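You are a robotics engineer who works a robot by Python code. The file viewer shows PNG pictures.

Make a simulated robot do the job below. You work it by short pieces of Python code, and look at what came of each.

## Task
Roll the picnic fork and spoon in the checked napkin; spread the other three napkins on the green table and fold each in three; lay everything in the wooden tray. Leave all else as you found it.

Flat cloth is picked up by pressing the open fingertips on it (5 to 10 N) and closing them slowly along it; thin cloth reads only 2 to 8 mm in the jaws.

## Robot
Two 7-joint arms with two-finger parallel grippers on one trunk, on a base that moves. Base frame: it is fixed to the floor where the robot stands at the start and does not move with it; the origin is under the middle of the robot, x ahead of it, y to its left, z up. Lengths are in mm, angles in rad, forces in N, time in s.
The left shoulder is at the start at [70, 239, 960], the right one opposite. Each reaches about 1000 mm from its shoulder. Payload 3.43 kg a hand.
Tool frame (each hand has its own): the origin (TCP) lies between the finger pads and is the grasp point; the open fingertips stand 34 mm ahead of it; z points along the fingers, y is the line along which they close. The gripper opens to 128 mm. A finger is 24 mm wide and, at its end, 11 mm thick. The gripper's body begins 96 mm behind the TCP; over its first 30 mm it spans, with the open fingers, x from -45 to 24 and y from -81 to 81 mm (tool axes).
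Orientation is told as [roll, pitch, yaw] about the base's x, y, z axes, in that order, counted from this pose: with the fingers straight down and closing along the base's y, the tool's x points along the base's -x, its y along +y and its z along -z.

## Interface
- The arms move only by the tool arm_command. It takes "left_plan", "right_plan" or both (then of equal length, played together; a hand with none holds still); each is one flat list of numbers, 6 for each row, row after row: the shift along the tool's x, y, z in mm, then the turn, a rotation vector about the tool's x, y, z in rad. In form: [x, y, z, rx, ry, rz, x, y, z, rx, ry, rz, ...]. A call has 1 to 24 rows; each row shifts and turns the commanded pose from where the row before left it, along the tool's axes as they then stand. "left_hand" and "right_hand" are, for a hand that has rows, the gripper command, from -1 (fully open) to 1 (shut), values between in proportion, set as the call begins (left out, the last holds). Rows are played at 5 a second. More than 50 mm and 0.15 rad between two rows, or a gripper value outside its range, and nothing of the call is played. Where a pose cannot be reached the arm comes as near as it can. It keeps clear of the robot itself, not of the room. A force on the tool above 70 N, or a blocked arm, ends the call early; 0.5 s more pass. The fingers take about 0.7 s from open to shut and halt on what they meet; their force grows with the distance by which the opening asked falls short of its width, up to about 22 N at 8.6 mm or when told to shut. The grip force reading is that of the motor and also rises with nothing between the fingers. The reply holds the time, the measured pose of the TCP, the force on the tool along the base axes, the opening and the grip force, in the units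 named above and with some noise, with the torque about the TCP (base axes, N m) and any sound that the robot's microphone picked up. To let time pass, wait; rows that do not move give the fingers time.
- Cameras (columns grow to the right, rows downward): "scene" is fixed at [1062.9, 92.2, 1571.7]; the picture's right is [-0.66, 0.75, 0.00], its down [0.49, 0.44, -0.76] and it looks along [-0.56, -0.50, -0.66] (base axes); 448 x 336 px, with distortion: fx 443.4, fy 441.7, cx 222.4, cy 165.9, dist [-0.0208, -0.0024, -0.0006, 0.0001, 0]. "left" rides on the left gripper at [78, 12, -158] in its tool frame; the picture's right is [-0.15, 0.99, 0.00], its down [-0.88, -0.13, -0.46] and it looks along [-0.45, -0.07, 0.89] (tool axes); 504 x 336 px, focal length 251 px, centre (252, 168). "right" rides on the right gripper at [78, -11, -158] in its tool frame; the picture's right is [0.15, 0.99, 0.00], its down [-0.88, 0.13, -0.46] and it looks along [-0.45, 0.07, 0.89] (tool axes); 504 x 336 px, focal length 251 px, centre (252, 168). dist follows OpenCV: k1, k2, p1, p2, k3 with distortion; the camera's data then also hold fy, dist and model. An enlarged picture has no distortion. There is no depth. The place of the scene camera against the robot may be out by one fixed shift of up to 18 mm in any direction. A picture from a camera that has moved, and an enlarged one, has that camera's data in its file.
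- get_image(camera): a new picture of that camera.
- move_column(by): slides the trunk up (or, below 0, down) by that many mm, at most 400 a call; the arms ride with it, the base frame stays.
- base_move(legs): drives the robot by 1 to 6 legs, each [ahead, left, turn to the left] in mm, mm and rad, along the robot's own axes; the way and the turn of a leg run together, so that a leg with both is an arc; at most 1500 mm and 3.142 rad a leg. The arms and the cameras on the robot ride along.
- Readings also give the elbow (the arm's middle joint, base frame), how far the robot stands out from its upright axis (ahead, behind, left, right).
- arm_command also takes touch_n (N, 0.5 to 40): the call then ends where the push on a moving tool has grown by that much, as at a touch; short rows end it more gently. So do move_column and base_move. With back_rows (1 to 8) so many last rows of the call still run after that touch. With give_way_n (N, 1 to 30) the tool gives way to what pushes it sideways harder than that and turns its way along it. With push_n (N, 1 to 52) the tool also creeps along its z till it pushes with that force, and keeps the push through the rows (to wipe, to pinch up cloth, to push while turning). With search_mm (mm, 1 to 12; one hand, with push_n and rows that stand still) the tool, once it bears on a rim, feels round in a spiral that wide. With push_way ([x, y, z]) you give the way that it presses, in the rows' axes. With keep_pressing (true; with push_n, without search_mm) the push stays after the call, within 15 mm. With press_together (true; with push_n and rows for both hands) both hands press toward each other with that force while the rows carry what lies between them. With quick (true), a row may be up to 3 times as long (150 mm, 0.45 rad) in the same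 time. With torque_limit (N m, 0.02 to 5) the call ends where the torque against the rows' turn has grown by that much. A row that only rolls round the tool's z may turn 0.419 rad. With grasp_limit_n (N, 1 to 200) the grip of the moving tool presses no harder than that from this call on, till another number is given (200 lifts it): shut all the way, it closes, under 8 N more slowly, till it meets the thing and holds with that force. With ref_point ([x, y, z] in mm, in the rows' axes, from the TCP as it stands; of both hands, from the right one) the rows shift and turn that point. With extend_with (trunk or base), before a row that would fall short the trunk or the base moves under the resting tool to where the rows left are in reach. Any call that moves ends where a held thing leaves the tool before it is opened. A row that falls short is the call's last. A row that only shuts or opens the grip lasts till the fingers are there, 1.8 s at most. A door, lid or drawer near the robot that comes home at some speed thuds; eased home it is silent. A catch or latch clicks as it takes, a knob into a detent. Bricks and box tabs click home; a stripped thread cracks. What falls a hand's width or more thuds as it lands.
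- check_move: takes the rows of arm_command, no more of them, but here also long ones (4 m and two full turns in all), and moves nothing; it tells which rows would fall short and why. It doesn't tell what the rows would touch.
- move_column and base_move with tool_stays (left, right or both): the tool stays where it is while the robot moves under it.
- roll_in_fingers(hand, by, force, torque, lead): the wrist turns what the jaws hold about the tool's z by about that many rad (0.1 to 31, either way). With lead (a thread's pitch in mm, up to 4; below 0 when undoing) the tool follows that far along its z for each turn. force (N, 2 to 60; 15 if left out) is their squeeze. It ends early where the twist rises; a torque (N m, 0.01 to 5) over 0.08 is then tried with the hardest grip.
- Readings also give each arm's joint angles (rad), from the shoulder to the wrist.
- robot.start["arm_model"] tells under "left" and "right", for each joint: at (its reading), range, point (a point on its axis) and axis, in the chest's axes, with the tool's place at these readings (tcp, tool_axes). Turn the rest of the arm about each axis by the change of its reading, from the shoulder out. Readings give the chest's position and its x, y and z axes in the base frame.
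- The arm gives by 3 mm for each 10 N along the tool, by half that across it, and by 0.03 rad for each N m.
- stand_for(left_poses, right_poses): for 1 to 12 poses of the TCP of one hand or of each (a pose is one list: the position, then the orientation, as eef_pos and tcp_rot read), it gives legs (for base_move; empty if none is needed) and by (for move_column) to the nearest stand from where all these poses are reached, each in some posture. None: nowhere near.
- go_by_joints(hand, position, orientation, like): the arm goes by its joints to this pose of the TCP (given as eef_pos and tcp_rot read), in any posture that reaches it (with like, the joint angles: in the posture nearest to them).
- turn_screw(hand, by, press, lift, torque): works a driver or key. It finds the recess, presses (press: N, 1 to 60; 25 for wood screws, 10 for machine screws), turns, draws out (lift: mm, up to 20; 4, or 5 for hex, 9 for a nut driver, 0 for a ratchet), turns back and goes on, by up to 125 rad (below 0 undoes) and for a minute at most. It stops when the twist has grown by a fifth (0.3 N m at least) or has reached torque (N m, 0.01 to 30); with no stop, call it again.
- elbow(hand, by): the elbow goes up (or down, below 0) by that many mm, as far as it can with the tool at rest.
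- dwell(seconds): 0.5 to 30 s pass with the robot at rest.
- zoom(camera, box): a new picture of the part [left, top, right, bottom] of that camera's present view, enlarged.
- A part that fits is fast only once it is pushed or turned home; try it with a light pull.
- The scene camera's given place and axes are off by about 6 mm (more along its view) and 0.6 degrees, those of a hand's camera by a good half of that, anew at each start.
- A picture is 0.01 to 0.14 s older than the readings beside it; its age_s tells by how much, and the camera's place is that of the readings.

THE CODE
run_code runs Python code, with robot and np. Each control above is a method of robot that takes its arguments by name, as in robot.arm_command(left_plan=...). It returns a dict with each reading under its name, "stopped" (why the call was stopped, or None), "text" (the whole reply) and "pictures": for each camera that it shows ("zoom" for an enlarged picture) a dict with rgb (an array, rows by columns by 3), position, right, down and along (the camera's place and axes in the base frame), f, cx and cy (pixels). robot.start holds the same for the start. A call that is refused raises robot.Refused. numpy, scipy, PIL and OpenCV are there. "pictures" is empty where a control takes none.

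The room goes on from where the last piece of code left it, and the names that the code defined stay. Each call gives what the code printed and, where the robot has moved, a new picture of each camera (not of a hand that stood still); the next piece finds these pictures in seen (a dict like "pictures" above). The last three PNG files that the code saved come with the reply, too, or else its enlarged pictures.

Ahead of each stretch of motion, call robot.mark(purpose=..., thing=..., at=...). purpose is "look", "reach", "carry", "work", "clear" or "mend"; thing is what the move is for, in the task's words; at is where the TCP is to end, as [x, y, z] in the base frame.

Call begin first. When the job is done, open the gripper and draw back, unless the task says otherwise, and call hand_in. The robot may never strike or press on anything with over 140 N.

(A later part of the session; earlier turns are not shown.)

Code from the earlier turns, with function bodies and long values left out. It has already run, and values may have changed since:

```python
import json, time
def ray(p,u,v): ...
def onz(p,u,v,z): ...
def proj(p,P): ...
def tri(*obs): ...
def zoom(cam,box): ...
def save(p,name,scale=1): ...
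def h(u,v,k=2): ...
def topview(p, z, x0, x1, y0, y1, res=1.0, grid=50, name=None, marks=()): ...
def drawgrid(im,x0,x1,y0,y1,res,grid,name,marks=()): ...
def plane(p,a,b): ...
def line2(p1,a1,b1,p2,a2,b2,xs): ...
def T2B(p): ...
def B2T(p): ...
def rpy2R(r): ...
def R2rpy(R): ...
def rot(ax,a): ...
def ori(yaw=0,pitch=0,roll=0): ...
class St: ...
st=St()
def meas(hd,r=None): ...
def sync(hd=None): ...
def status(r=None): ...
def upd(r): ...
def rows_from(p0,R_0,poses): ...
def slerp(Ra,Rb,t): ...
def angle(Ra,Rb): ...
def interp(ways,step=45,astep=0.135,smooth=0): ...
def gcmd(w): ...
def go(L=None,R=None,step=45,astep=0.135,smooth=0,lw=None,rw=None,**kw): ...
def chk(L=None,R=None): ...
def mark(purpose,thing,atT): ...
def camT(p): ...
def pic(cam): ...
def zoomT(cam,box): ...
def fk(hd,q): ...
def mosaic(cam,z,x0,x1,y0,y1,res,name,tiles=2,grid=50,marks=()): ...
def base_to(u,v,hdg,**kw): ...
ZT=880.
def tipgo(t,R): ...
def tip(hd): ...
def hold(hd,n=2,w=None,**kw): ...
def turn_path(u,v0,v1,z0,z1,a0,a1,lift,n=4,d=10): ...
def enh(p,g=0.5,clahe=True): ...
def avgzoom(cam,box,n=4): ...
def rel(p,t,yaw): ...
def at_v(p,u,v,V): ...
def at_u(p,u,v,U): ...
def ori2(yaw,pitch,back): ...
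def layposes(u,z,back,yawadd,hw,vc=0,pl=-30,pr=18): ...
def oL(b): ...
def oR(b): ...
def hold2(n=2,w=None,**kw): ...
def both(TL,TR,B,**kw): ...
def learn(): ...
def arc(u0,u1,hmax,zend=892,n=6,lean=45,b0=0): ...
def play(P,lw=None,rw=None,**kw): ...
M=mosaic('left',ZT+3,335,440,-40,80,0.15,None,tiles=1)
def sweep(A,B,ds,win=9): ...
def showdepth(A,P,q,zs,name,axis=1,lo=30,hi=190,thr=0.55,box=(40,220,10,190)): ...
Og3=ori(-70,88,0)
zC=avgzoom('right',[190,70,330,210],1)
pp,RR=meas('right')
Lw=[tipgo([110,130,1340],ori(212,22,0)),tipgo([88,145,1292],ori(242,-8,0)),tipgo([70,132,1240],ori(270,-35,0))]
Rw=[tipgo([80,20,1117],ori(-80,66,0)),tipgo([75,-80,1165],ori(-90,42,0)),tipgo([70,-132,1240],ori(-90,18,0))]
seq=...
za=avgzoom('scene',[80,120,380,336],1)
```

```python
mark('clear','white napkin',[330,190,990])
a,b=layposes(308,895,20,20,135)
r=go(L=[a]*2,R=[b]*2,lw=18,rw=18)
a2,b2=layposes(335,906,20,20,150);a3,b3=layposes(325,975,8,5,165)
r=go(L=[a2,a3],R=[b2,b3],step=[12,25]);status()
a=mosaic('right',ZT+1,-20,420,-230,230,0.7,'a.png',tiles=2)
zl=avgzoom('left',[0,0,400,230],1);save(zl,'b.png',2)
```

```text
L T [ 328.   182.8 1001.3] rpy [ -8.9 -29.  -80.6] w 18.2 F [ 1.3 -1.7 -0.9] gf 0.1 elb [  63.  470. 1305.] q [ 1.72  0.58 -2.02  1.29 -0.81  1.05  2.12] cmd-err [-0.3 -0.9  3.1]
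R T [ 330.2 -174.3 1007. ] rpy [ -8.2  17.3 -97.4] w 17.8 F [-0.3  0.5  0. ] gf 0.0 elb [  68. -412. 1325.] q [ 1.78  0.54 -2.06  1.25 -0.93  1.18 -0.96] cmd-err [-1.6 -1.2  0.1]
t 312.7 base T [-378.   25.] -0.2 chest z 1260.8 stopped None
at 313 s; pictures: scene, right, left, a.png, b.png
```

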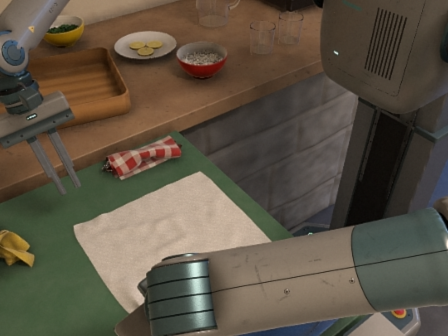

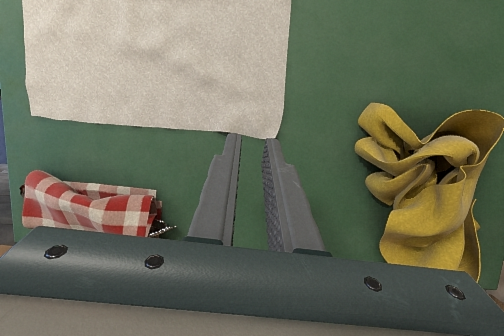

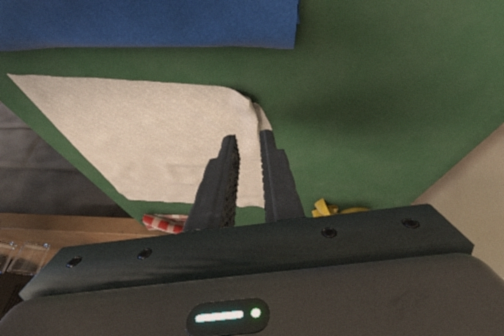

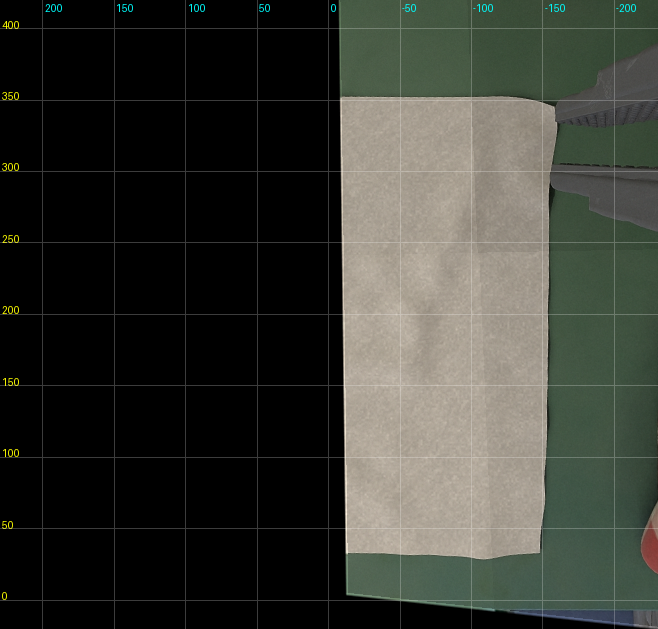

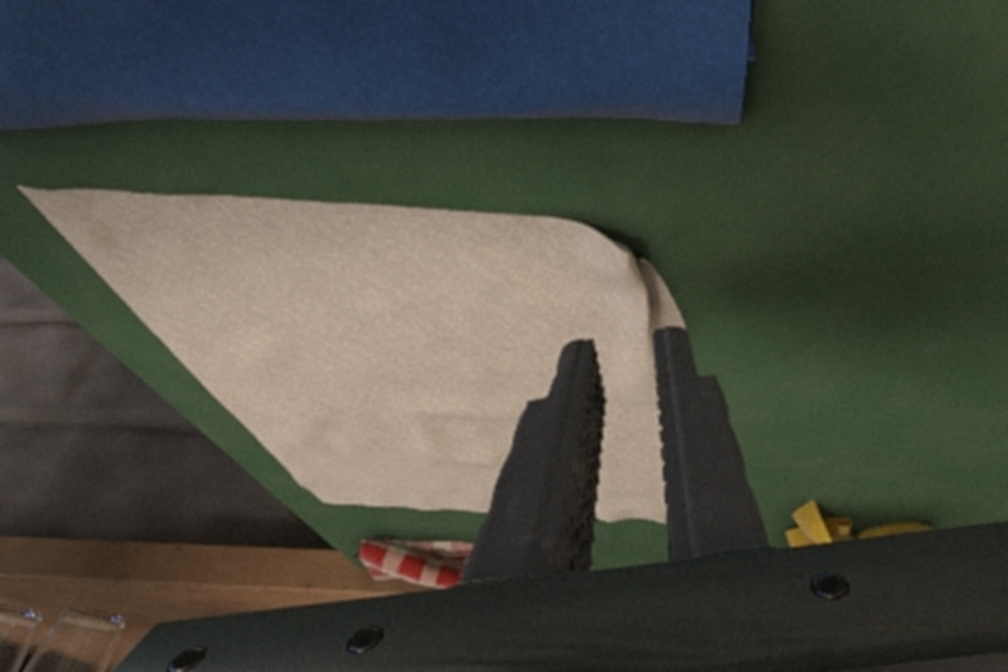

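```python
Ln=[tipgo([235,180,1000],ori(215,-12,0)),tipgo([140,168,1000],ori(150,0,0)),tipgo([52,150,955],ori(90,0,0))]
Rn=[tipgo([235,-165,1000],ori(-95,10,0)),tipgo([135,-150,1000],ori(-92,5,0)),tipgo([48,-138,955],ori(-90,0,0))]
mark('reach','white napkin',Ln[-1][0])
r=go(L=Ln,R=Rn,lw=40,rw=40,astep=0.145,smooth=1,grasp_limit_n=200);status()
a=mosaic('left',ZT+1,-20,400,60,260,0.5,None,tiles=2);b=mosaic('right',ZT+1,-20,400,-260,-60,0.5,None,tiles=2)
drawgrid(a,-20,400,60,260,0.5,25,'b.png');drawgrid(b,-20,400,-260,-60,0.5,25,'c.png')
a=mosaic('scene',ZT+1,-20,400,-220,220,0.6,'a.png',tiles=2,grid=25)
```

```text
L T [ 50.9 150.9 985.7] rpy [-0.3 -0.1 90. ] w 40.2 F [ 0.7 -0.  -0.7] gf 0.0 elb [  58.  465. 1348.] q [ 1.84  0.56 -2.02  2.32 -1.62  1.2   0.15] cmd-err [ 1.1 -0.9  3.3]
R T [  48.7 -137.3  990.1] rpy [ -0.2   0.1 -89.7] w 39.8 F [0.2 0.1 1.2] gf 0.1 elb [  37. -433. 1392.] q [ 1.98  0.59 -2.19  2.35 -1.58  1.06  0.08] cmd-err [-0.7 -0.7 -1.1]
t 318.1 base T [-378.   26.] -0.2 chest z 1260.7 stopped None
at 318 s; pictures: scene, right, left, b.png, c.png, a.png
```

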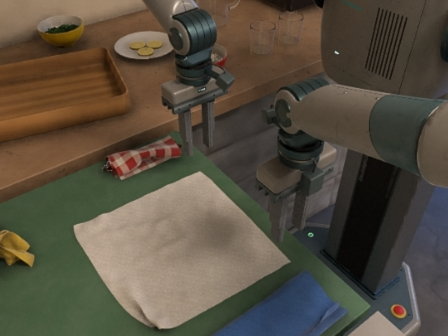

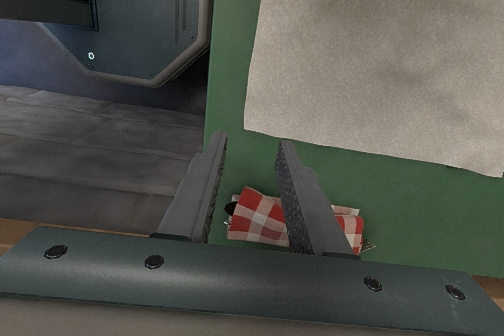

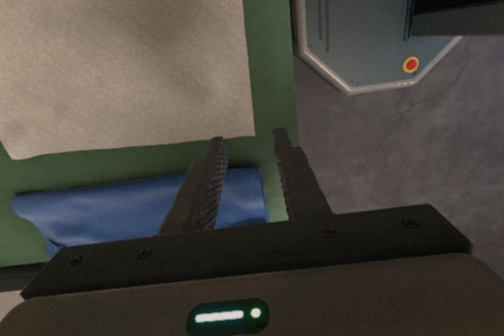

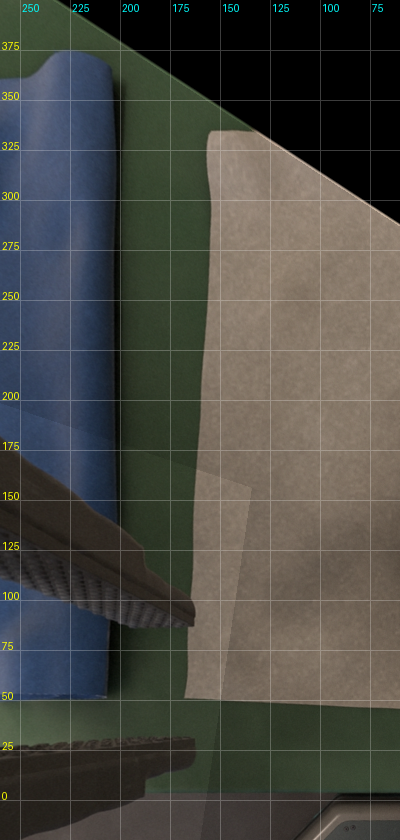

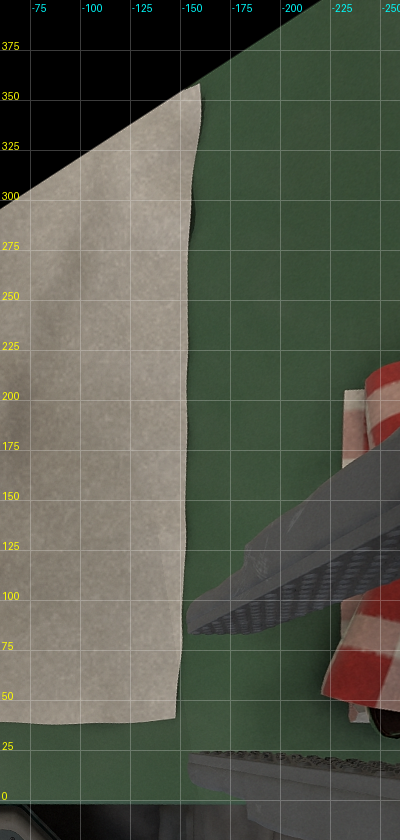

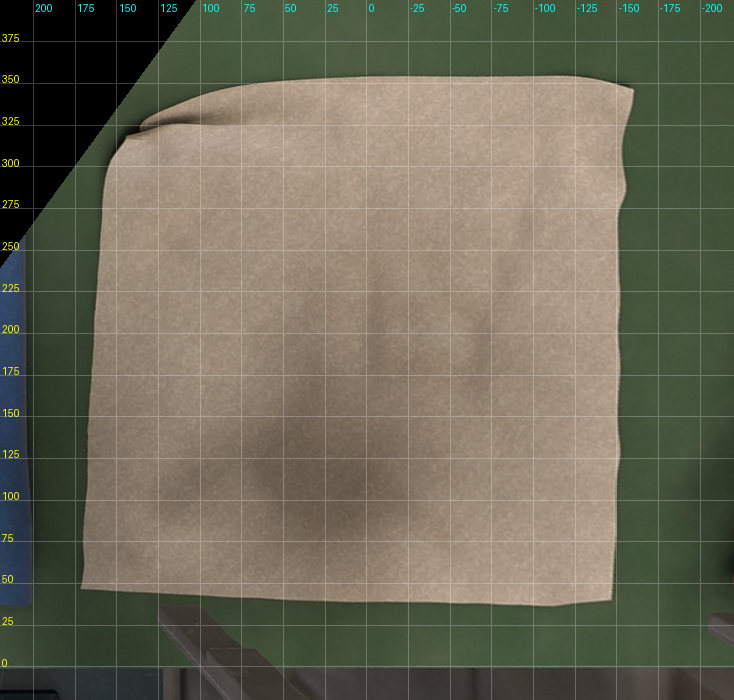

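```python
learn()
mark('reach','white napkin',[60,154,915])
r=both([[60,154,902],[60,154,883]],[[51,-134,902],[51,-134,883]],[-1,-1],step=[25,8])
r=hold2(4,push_n=6);status()
zl=zoomT('left',[170,70,340,190]);zr=zoomT('right',[170,70,340,190]);save(np.hstack([zl['rgb'],zr['rgb']]),'a.png')
r=hold2(7,w=0,push_n=6,grasp_limit_n=20);status()
ok=1.5<r['left_width']<4 and 1.5<r['right_width']<4
if ok:
    al=arc(60,204,64);ar=arc(51,200,66)
    mark('work','white napkin',[228,150,916])
    r=both([[u,154-4*(i+1)/6,z] for i,(u,z,b) in enumerate(al)],[[u,-134-4*(i+1)/6,z] for i,(u,z,b) in enumerate(ar)],[b for u,z,b in al],step=20);status()
```

```text
L T [ 59.9 153.9 914.7] rpy [-1.3 -0.1 90. ] w 40.2 F [1.3 1.8 8.8] gf 0.1 elb [  69.  460. 1293.] q [ 1.7   0.55 -2.09  2.26 -1.81  1.17  0.18] cmd-err [0. 0. 0.]
R T [  51.1 -133.9  914.7] rpy [  1.1   0.2 -90.1] w 39.9 F [-0.1 -0.6  5. ] gf 0.1 elb [  60. -429. 1319.] q [ 1.78  0.57 -2.2   2.31 -1.83  1.08  0.18] cmd-err [0. 0. 0.]
t 320.7 base T [-378.   26.] -0.2 chest z 1261.7 stopped None
L T [ 60.2 153.3 915.1] rpy [-1.5 -0.1 90. ] w 2.1 F [ 1.3 -0.6  5.5] gf 22.0 elb [  69.  460. 1293.] q [ 1.7   0.55 -2.08  2.27 -1.82  1.17  0.18] cmd-err [0. 0. 0.]
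R T [  51.  -133.8  915. ] rpy [  1.2   0.2 -90.2] w 2.1 F [ 0.6 -0.2  5.5] gf 22.5 elb [  60. -428. 1319.] q [ 1.78  0.57 -2.2   2.31 -1.83  1.08  0.18] cmd-err [0. 0. 0.]
t 322.7 base T [-378.   26.] -0.2 chest z 1261.5 stopped None
L T [229.4 150.1 915.5] rpy [45.3  0.2 89.9] w 2.0 F [ 0.7  2.  -1.3] gf 22.2 elb [ 112.  304. 1198.] q [ 1.45  0.17 -1.94  0.78 -0.94  1.87 -0.98] cmd-err [-0.2 -0.9  3.8]
R T [ 224.2 -137.3  913.8] rpy [-45.1   0.  -89.9] w 2.1 F [ 0.1 -1.7  6.3] gf 22.0 elb [ 112. -286. 1214.] q [ 1.49  0.22 -2.05  0.86 -0.88  1.82 -1.02] cmd-err [-0.9 -1.4  1.1]
t 326.0 base T [-378.   25.] -0.2 chest z 1261.5 stopped None
at 326 s; pictures: scene, right, left, a.png
```

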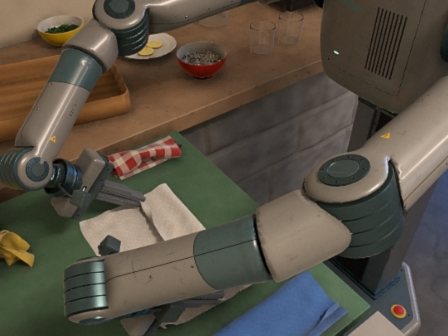

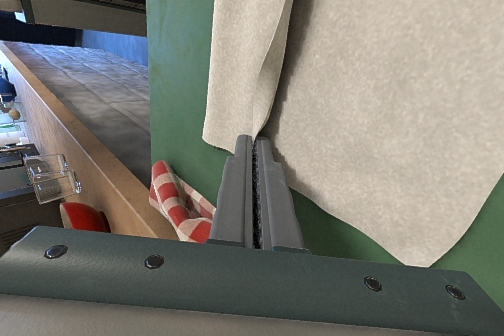

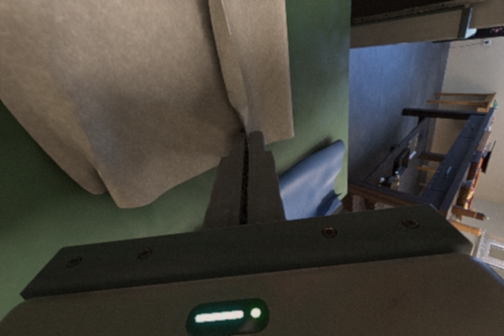

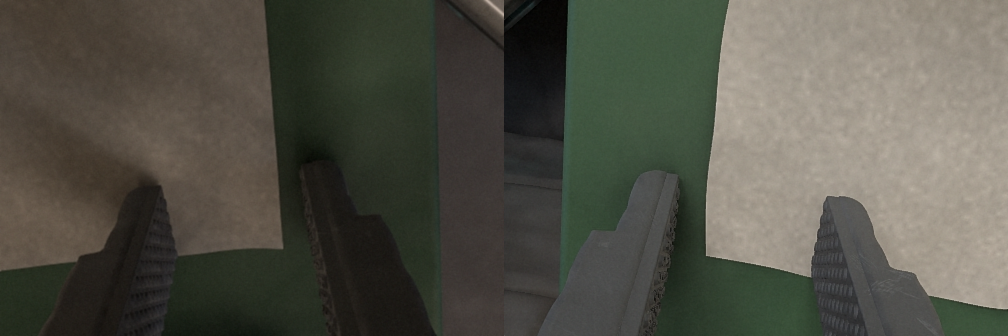

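```python
mark('clear','white napkin',[270,150,960])
r=both([[203,150,897]]*2,[[199,-138,899]]*2,[45,45],lw=14,rw=14,grasp_limit_n=200)
r=both([[238,150,907]],[[234,-138,908]],[45],step=13)
mark('reach','white napkin',[315,135,975])
r=both([[280,145,940],[312,135,942]],[[280,-140,940],[325,-142,942]],[22,1],lw=22,rw=40,step=25,smooth=1);status()
a=mosaic('left',ZT+4,100,380,20,220,0.35,None,tiles=2);b=mosaic('right',ZT+4,100,380,-220,-20,0.5,None,tiles=2)
drawgrid(enh(a,0.9),100,380,20,220,0.35,25,'b.png');drawgrid(b,100,380,-220,-20,0.5,25,'c.png')
```

```text
L T [314.8 135.4 974.5] rpy [ 1.5  0.2 89.9] w 22.0 F [ 0.6 -0.2 -1.1] gf 0.0 elb [  99.  358. 1352.] q [ 1.83  0.29 -2.19  1.36 -1.15  1.12 -0.69] cmd-err [-1.1 -1.2  4.8]
R T [ 324.8 -140.8  972. ] rpy [ -1.3   0.1 -89.6] w 40.0 F [-0.5 -0.2  0.9] gf 0.1 elb [  91. -356. 1330.] q [ 1.78  0.39 -2.1   1.35 -1.25  1.19 -0.74] cmd-err [ 0.1 -1.9  2.9]
t 331.5 base T [-378.   26.] -0.2 chest z 1261.9 stopped None
at 332 s; pictures: scene, right, left, b.png, c.png
```

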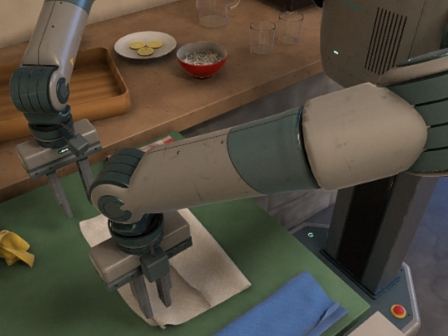

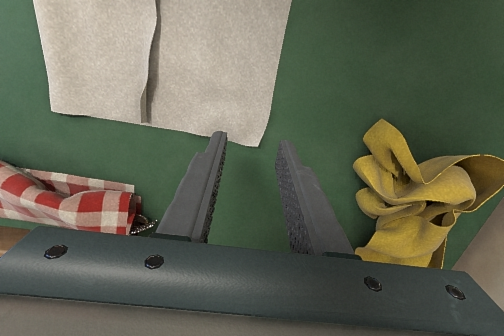

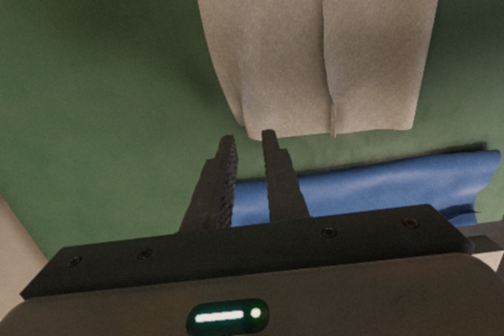

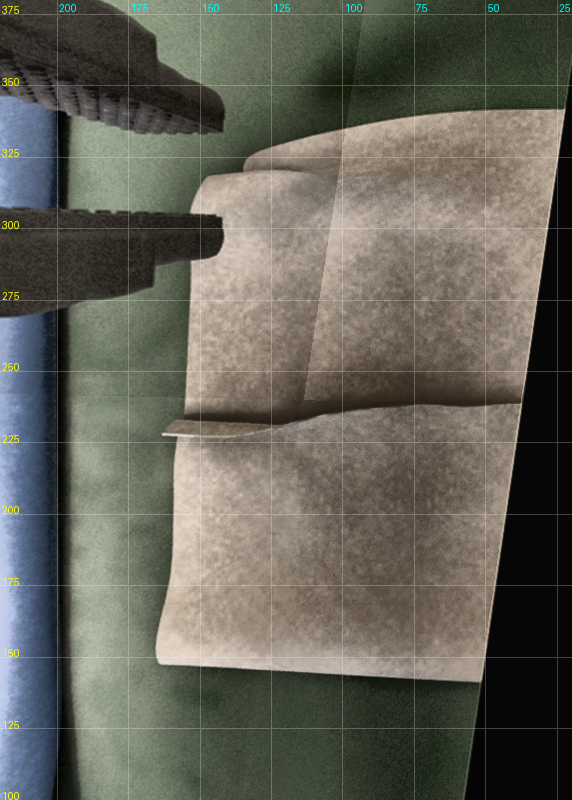

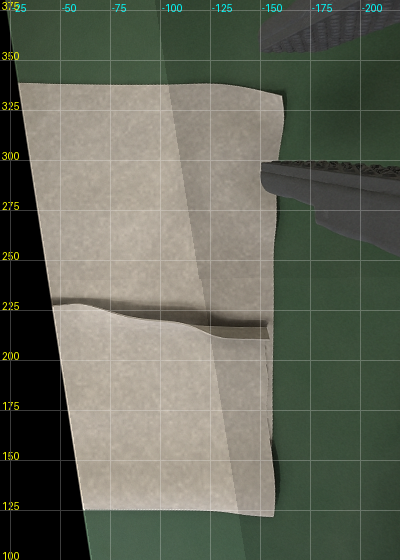

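```python
learn()
def oneL(T,B,**kw): return go(L=[tipgo(np.array(t)+st.off['left'],oL(b)) for t,b in zip(T,B)],**kw)
mark('work','white napkin',[313,114,915])
r=oneL([[314,114,912],[314,114,884]],[0,0],step=[20,8],lw=17)
r=hold('left',4,push_n=5);status()
z=avgzoom('left',[170,70,340,190],1);save(enh(z,0.9),'a.png',2)
p0,R_=st.cmd['left']
r=go(L=[(p0+[7,3,0],R_)]*2,lw=32,push_n=5)
p0,R_=st.cmd['left']
r=go(L=[(p0+[6,3,0],R_)]*2,lw=45,push_n=5);status()
z=avgzoom('left',[170,70,340,190],1);save(enh(z,0.9),'b.png',2)
```

```text
L T [313.3 113.3 915.3] rpy [ 0.2  0.  90.3] w 17.0 F [0.7 0.1 7. ] gf 0.1 elb [ 110.  335. 1315.] q [ 1.74  0.23 -2.22  1.33 -1.22  1.04 -0.62] cmd-err [0. 0. 0.]
R T [ 324.3 -140.9  972.4] rpy [ -1.2   0.1 -89.6] w 40.0 F [-0.4 -0.3  1. ] gf 0.0 elb [  91. -356. 1330.] q [ 1.78  0.39 -2.1   1.35 -1.25  1.19 -0.74] cmd-err [ 0.6 -1.7  2.5]
t 334.3 base T [-378.   25.] -0.2 chest z 1262.1 stopped None
L T [325.6 118.3 915.5] rpy [ 0.4  0.3 90.2] w 44.3 F [-1.2 -0.5  5.7] gf 0.1 elb [ 111.  335. 1308.] q [ 1.73  0.23 -2.2   1.27 -1.21  1.06 -0.67] cmd-err [0. 0. 0.]
R T [ 324.5 -141.   972.3] rpy [ -1.2   0.1 -89.6] w 40.0 F [-0.3 -0.2  0.8] gf 0.0 elb [  91. -356. 1330.] q [ 1.78  0.39 -2.1   1.35 -1.25  1.19 -0.74] cmd-err [ 0.4 -1.7  2.6]
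t 335.7 base T [-378.   25.] -0.2 chest z 1261.9 stopped None
at 336 s; pictures: scene, left, a.png, b.png
```

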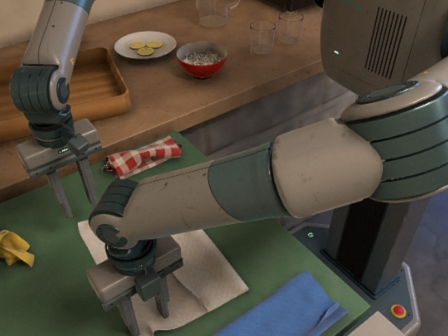

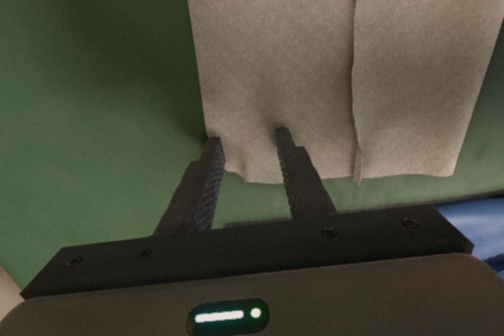

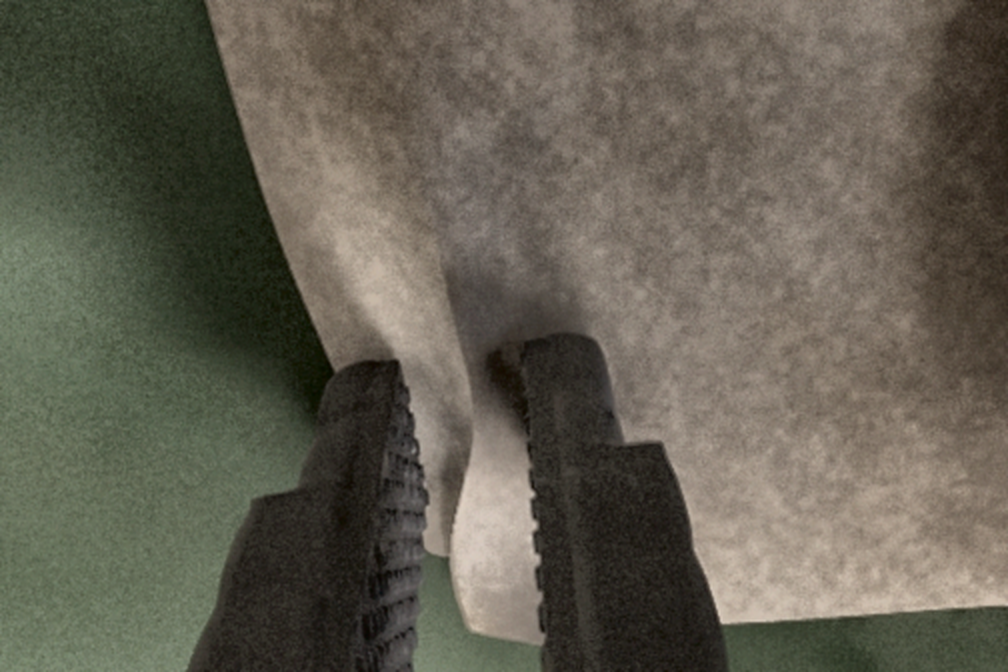

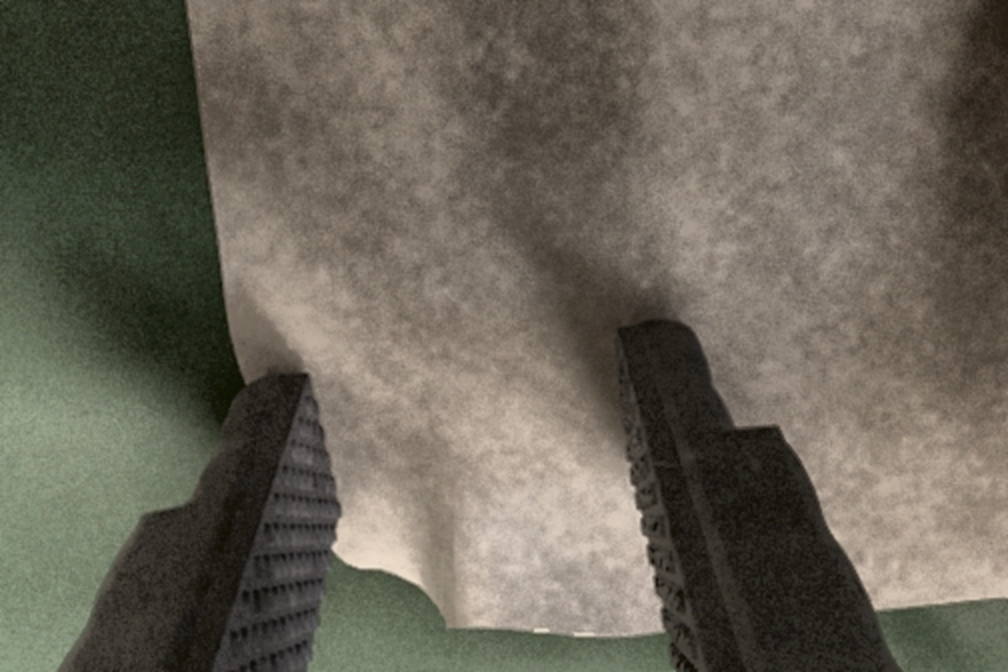

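```python
mark('reach','white napkin',[343,128,950])
r=go(L=[tipgo(np.array(t)+st.off['left'],oL(1)) for t in [[326,118,905],[340,126,925]]],lw=None,step=15)
a=mosaic('left',ZT+4,100,390,20,220,0.4,None,tiles=1);b=mosaic('right',ZT+4,100,390,-220,-20,0.4,None,tiles=1)
drawgrid(np.hstack([enh(a,0.9)]),100,390,20,220,0.4,25,'b.png');drawgrid(b,100,390,-220,-20,0.4,25,'c.png')
```

```text
at 337 s; pictures: scene, left, b.png, c.png
```

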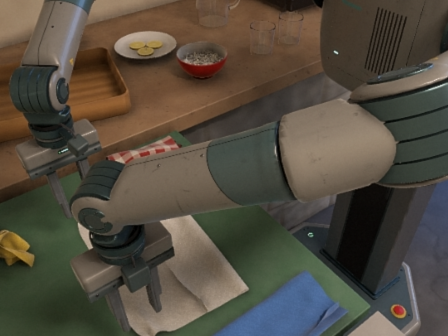

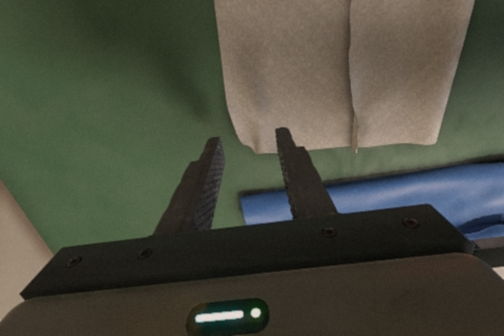

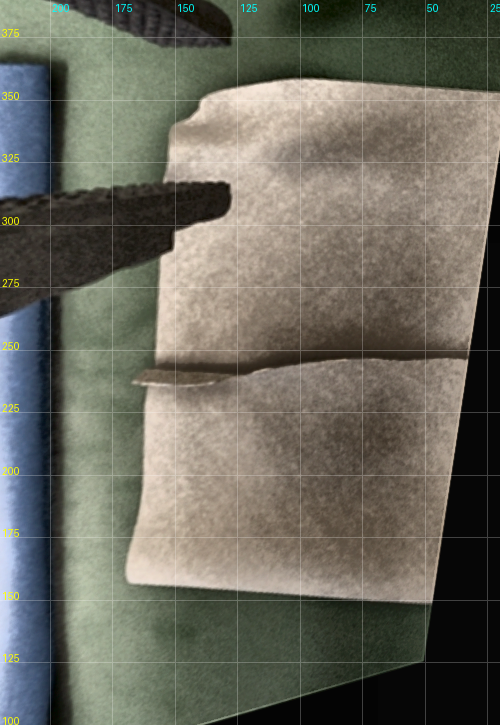

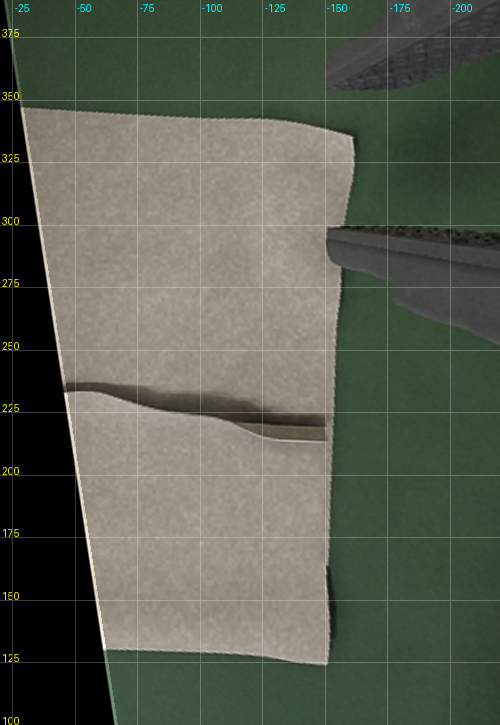

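```python
learn()
mark('reach','white napkin',[343,128,915])
r=both([[343,128,902],[343,128,883]],[[329,-143,902],[329,-143,883]],[1,1],step=[25,8],lw=41)
r=hold2(4,push_n=6);status()
zl=zoomT('left',[170,70,340,190]);zr=zoomT('right',[170,70,340,190]);save(np.hstack([zl['rgb'],zr['rgb']]),'a.png')
r=hold2(7,w=0,push_n=6,grasp_limit_n=20);status()
ok=1.5<r['left_width']<4 and 1.5<r['right_width']<4
if ok:
    al=arc(343,200,64,zend=898,lean=42);ar=arc(329,172,68,zend=898,lean=42)
    mark('work','white napkin',[177,139,923])
    r=both([[u,128+11*(i+1)/6,z] for i,(u,z,b) in enumerate(al)],[[u,-143+11*(i+1)/6,z] for i,(u,z,b) in enumerate(ar)],[b for u,z,b in al],step=20);status()
za=avgzoom('scene',[80,150,330,336],1);save(enh(za,0.8,False),'b.png',2)
```

```text
L T [343.9 128.2 914.8] rpy [ 1.1 -0.1 89.8] w 40.6 F [ 1.2 -1.5  7.5] gf 0.1 elb [ 113.  331. 1295.] q [ 1.69  0.23 -2.17  1.17 -1.2   1.11 -0.76] cmd-err [0. 0. 0.]
R T [ 328.9 -143.1  914.6] rpy [ -1.2   0.1 -89.6] w 40.0 F [-0.6 -0.   4.7] gf 0.1 elb [  98. -348. 1292.] q [ 1.68  0.37 -2.12  1.29 -1.3   1.13 -0.75] cmd-err [0. 0. 0.]
t 339.5 base T [-378.   26.] -0.2 chest z 1262.1 stopped None
L T [343.9 128.6 915.3] rpy [ 1.1 -0.2 89.9] w 1.8 F [0.2 0.9 5.5] gf 21.9 elb [ 113.  330. 1295.] q [ 1.69  0.22 -2.17  1.17 -1.2   1.12 -0.76] cmd-err [0. 0. 0.]
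R T [ 328.9 -142.4  915.5] rpy [ -1.3   0.2 -89.6] w 1.8 F [-1.1 -0.5  6.4] gf 22.4 elb [  98. -348. 1291.] q [ 1.68  0.37 -2.11  1.29 -1.29  1.14 -0.76] cmd-err [0. 0. 0.]
t 341.3 base T [-378.   26.] -0.2 chest z 1261.8 stopped None
L T [176.1 137.4 924.5] rpy [-42.    0.1  90. ] w 1.8 F [ 2.4 -2.9 -2.1] gf 21.8 elb [  90.  415. 1280.] q [ 1.66  0.43 -2.24  2.3  -2.64  1.41  0.61] cmd-err [0.7 0.6 2.5]
R T [ 149.3 -133.2  923.8] rpy [ 42.1  -0.4 -90.1] w 1.8 F [-0.5  2.   0.5] gf 22.3 elb [  68. -422. 1253.] q [ 1.6   0.56 -2.21  2.4  -2.72  1.49  0.55] cmd-err [-0.3 -0.3  2.8]
t 344.5 base T [-378.   26.] -0.2 chest z 1262.1 stopped None
at 345 s; pictures: scene, right, left, a.png, b.png
```

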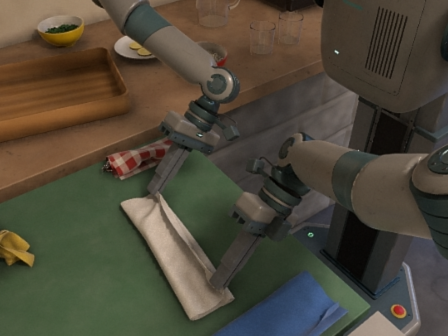

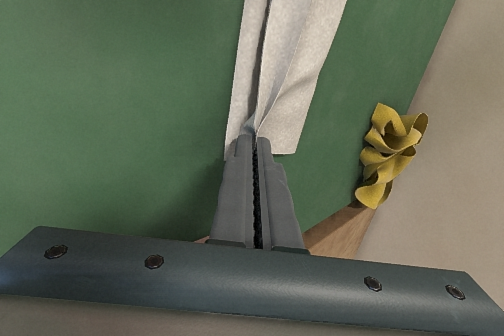

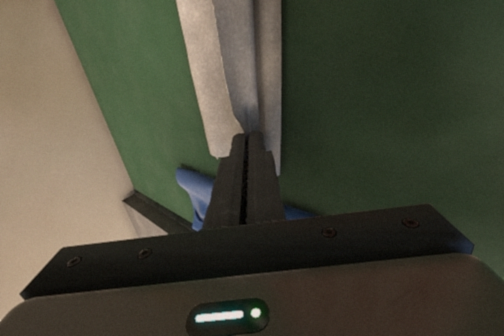

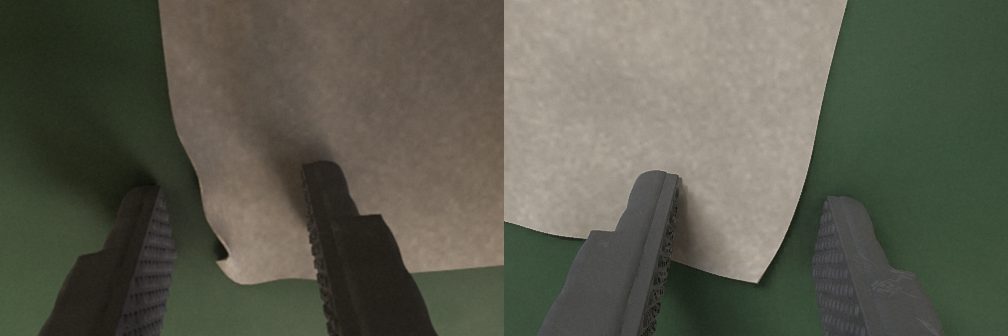

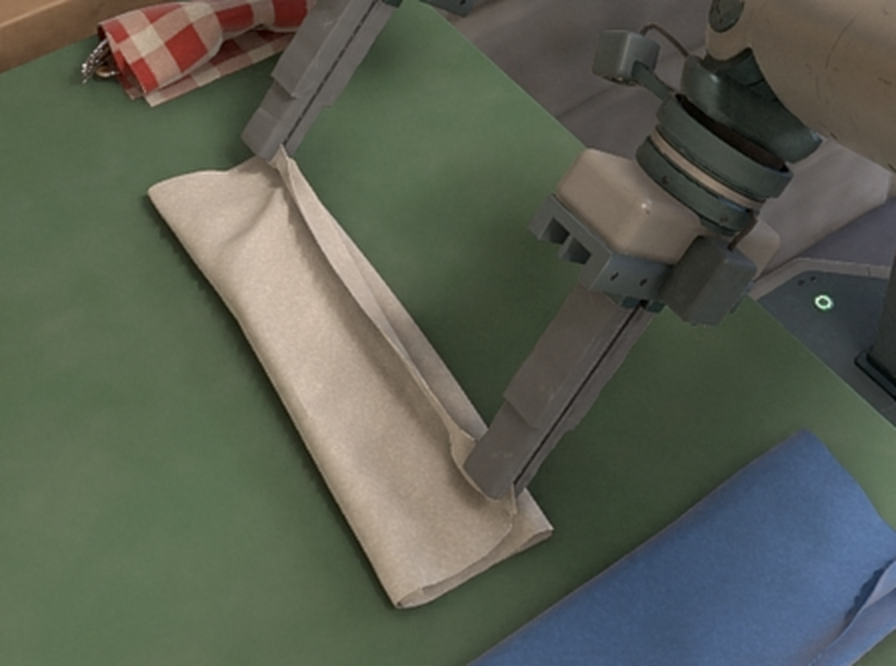

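```python
mark('clear','white napkin',[160,139,985])
r=both([[201,139,902]]*2,[[173,-132,902]]*2,[-42,-42],lw=14,rw=14,grasp_limit_n=200)
r=both([[168,141,907],[160,141,950]],[[142,-130,907],[140,-135,950]],[-38,-12],step=[13,25]);status()
a=mosaic('scene',ZT+8,80,320,-200,200,0.5,'a.png',tiles=2,grid=25)
za=avgzoom('scene',[100,170,300,330],1);save(enh(za,0.8,False),'b.png',2)
```

```text
L T [151.6 139.5 984.2] rpy [-11.8   0.1  89.8] w 13.8 F [ 1.2 -1.  -1.5] gf 0.1 elb [  65.  439. 1374.] q [ 1.9   0.49 -2.13  2.15 -1.77  1.09  0.1 ] cmd-err [0.9 0.5 2.7]
R T [ 132.7 -136.3  984. ] rpy [ 12.1  -0.3 -90. ] w 13.8 F [-0.6  0.1  0.6] gf 0.2 elb [  45. -443. 1353.] q [ 1.86  0.62 -2.08  2.24 -1.82  1.17  0.09] cmd-err [ 0.  -0.2  2.6]
t 347.3 base T [-378.   25.] -0.2 chest z 1261.5 stopped None
at 347 s; pictures: scene, right, left, a.png, b.png
```

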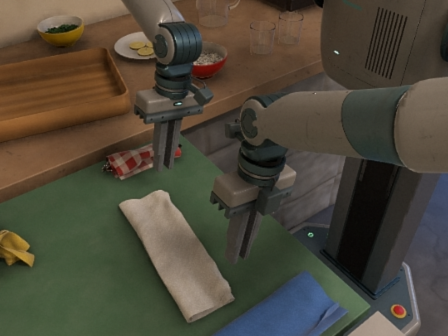

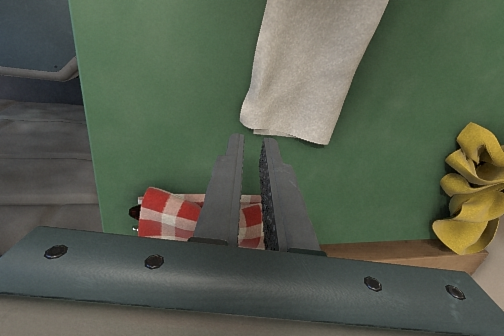

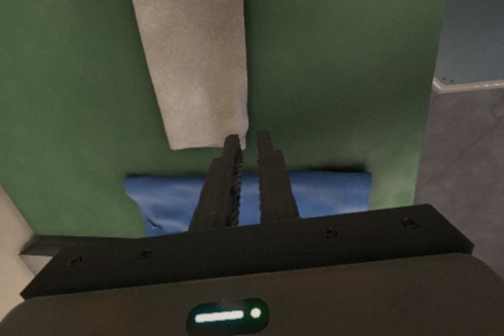

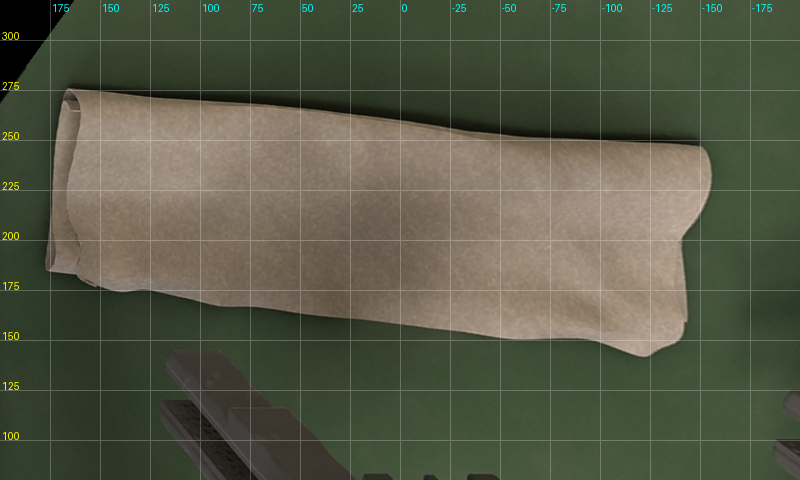

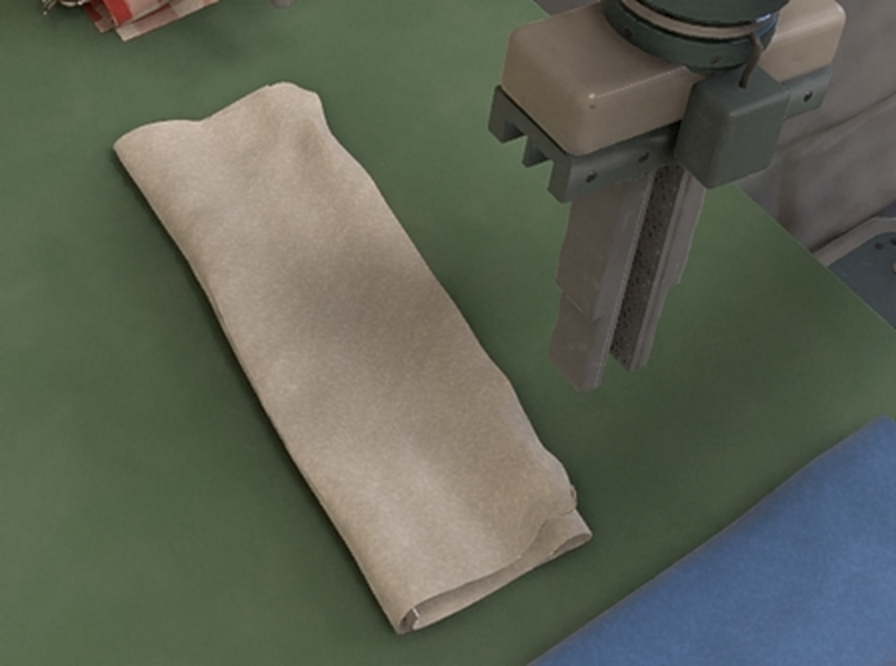

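```python
Ow=ori(-5,-22,0)
Lw=[tipgo([185,90,965],ori(50,-10,0)),tipgo([208,15,925],Ow)]
Rw=[tipgo([250,-190,1000],ori(-50,-8,0)),tipgo([400,-225,1010],ori(0,-22,0))]
chk(L=Lw+[tipgo([400,40,888],ori(-20,-22,0)),tipgo([450,85,888],ori(0,-22,0))],R=Rw)
mark('reach','white napkin',tipgo([208,15,888],Ow)[0])
r=go(L=Lw,R=Rw,lw=128,rw=110,smooth=1,step=35);status()
r=go(L=[tipgo([212,15,892],Ow)],step=10)
r=hold('left',4,push_n=4);status()
ZY1=avgzoom('right',[120,10,390,200],2);save(enh(ZY1,0.9),'a.png',2)
M=mosaic('right',ZT+20,400,640,-360,-80,0.3,None);drawgrid(enh(M,0.9),400,640,-360,-80,0.3,25,'b.png')
```

```text
Traceback (most recent call last):
  File "code108", line 4, in <module>
    chk(L=Lw+[tipgo([400,40,888],ori(-20,-22,0)),tipgo([450,85,888],ori(0,-22,0))],R=Rw)
    ~~~^^^^^^^^^^^^^^^^^^^^^^^^^^^^^^^^^^^^^^^^^^^^^^^^^^^^^^^^^^^^^^^^^^^^^^^^^^^^^^^^^
  File "code7", line 77, in chk
    r=robot.check_move(**a);print(r['text'] if 'text' in r else r);return r
Refused: give rows for one hand, or as many for the one as for the other
at 347 s; pictures: none, as the robot has not moved
```

```python
chk(L=Lw+[tipgo([400,40,888],ori(-20,-22,0)),tipgo([450,85,888],ori(0,-22,0))]);chk(R=Rw)
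mark('reach','white napkin',tipgo([208,15,888],Ow)[0])
r=go(L=Lw,R=Rw,lw=128,rw=110,smooth=1,step=35);status()
r=go(L=[tipgo([212,15,892],Ow)],step=10)
r=hold('left',4,push_n=4);status()
ZY1=avgzoom('right',[120,10,390,200],2);save(enh(ZY1,0.9),'a.png',2)
M=mosaic('right',ZT+20,400,640,-360,-80,0.3,None);drawgrid(enh(M,0.9),400,640,-360,-80,0.3,25,'b.png')
```

```text
every row is in reach
every row is in reach
L T [194.9  16.1 953.8] rpy [  0.1 -22.3  -4.9] w 128.1 F [ 1.6 -1.5 -1.5] gf 0.1 elb [ 105.  302. 1368.] q [ 1.86  0.16 -2.18  1.98 -1.96  1.03 -1.26] cmd-err [0.4 0.1 2.7]
R T [ 387.1 -225.9 1039.2] rpy [ -0.3 -22.1  -0.4] w 109.7 F [-1.4  0.8  1.1] gf 0.1 elb [  48. -439. 1352.] q [ 1.86  0.61 -2.05  1.52 -1.65  1.03 -2.18] cmd-err [0.2 0.9 2.3]
t 351.4 base T [-378.   26.] -0.2 chest z 1262.6 stopped None
L T [201.2  15.9 917.7] rpy [  0.  -22.4  -4.9] w 128.1 F [-0.9 -0.4  8.1] gf 0.1 elb [ 111.  298. 1337.] q [ 1.79  0.15 -2.2   1.93 -2.03  1.01 -1.25] cmd-err [0. 0. 0.]
R T [ 387.  -226.5 1039.4] rpy [ -0.2 -22.1   0.1] w 109.7 F [-1.1  0.6  1.2] gf 0.1 elb [  48. -439. 1351.] q [ 1.85  0.61 -2.05  1.52 -1.64  1.03 -2.19] cmd-err [0.3 1.5 2.1]
t 353.9 base T [-378.   25.] -0.2 chest z 1262.8 stopped None
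at 354 s; pictures: scene, right, left, a.png, b.png
```

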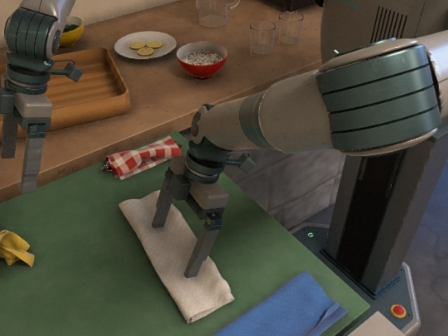

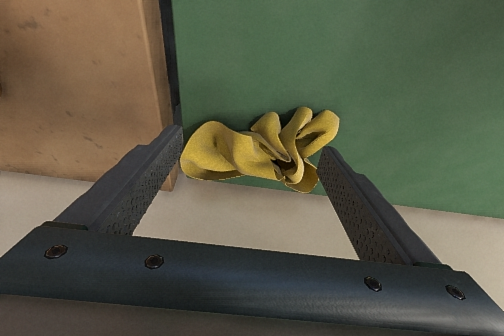

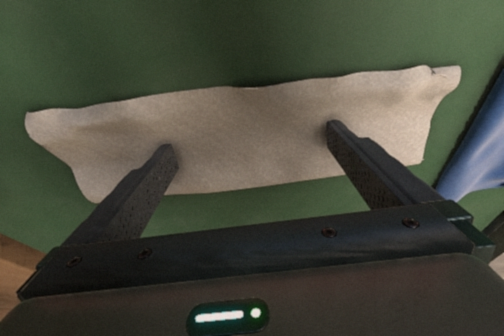

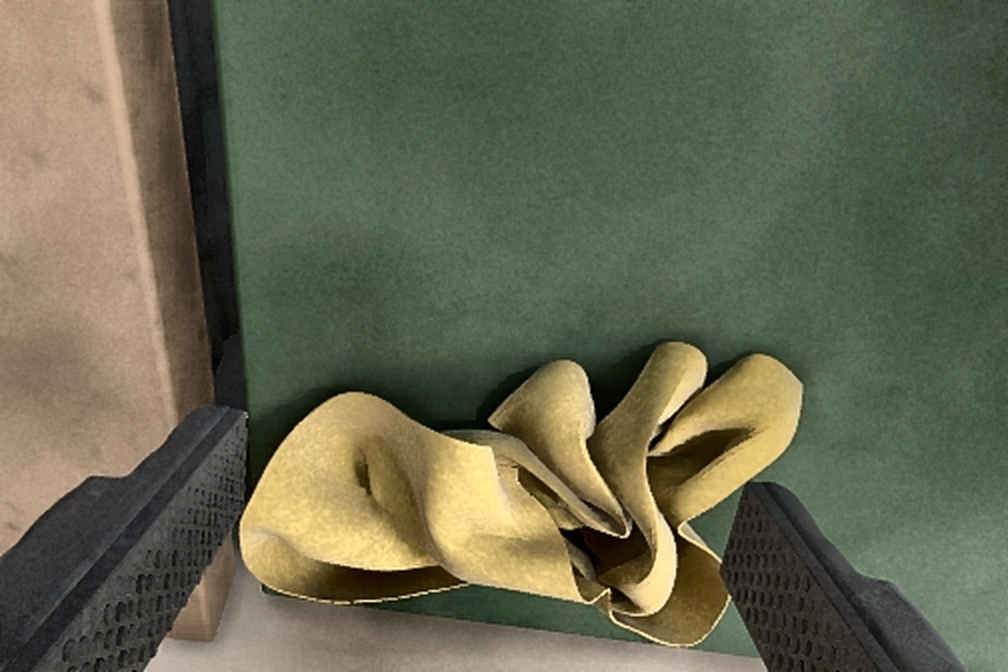

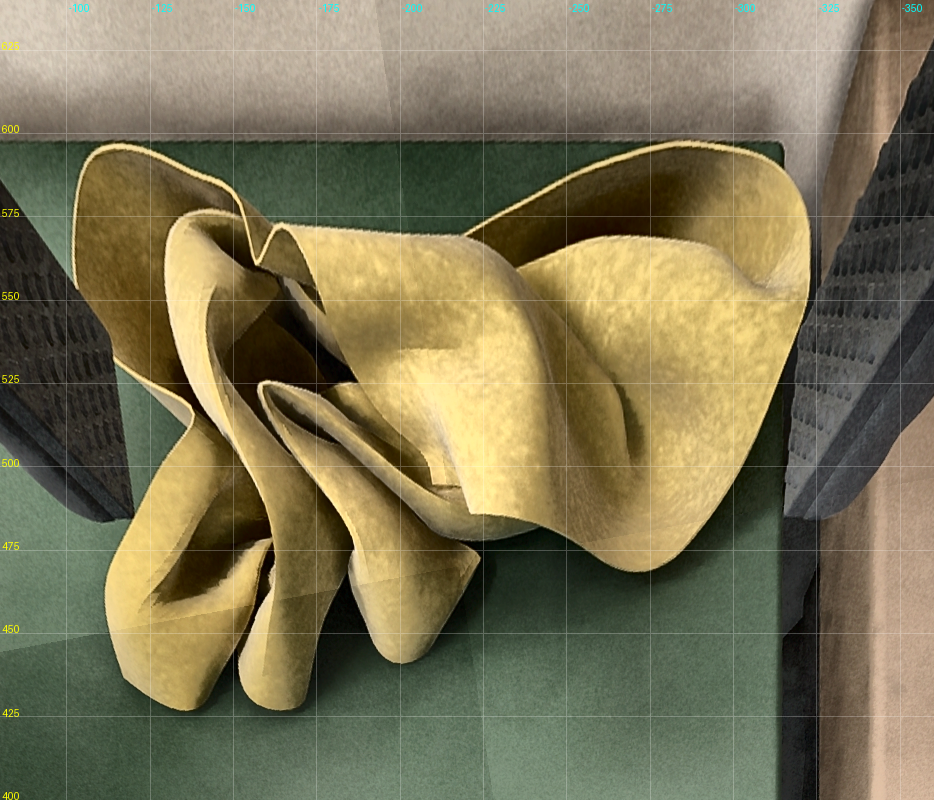

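```python
import inspect
status()
```

```text
L T [201.2  15.9 917.7] rpy [  0.  -22.4  -4.9] w 128.1 F [-0.9 -0.4  8.1] gf 0.1 elb [ 111.  298. 1337.] q [ 1.79  0.15 -2.2   1.93 -2.03  1.01 -1.25] cmd-err [0. 0. 0.]
R T [ 387.  -226.5 1039.4] rpy [ -0.2 -22.1   0.1] w 109.7 F [-1.1  0.6  1.2] gf 0.1 elb [  48. -439. 1351.] q [ 1.85  0.61 -2.05  1.52 -1.64  1.03 -2.19] cmd-err [0.3 1.5 2.1]
t 353.9 base T [-378.   25.] -0.2 chest z 1262.8 stopped None
at 354 s; pictures: none, as the robot has not moved
```

```python
mosaic('scene',882,-20,640,-340,340,0.7,'m.png',tiles=3)
save(pic('scene'),'s.png',2)
save(pic('right'),'r.png',2)
```

```text
at 354 s; pictures: m.png, s.png, r.png
```

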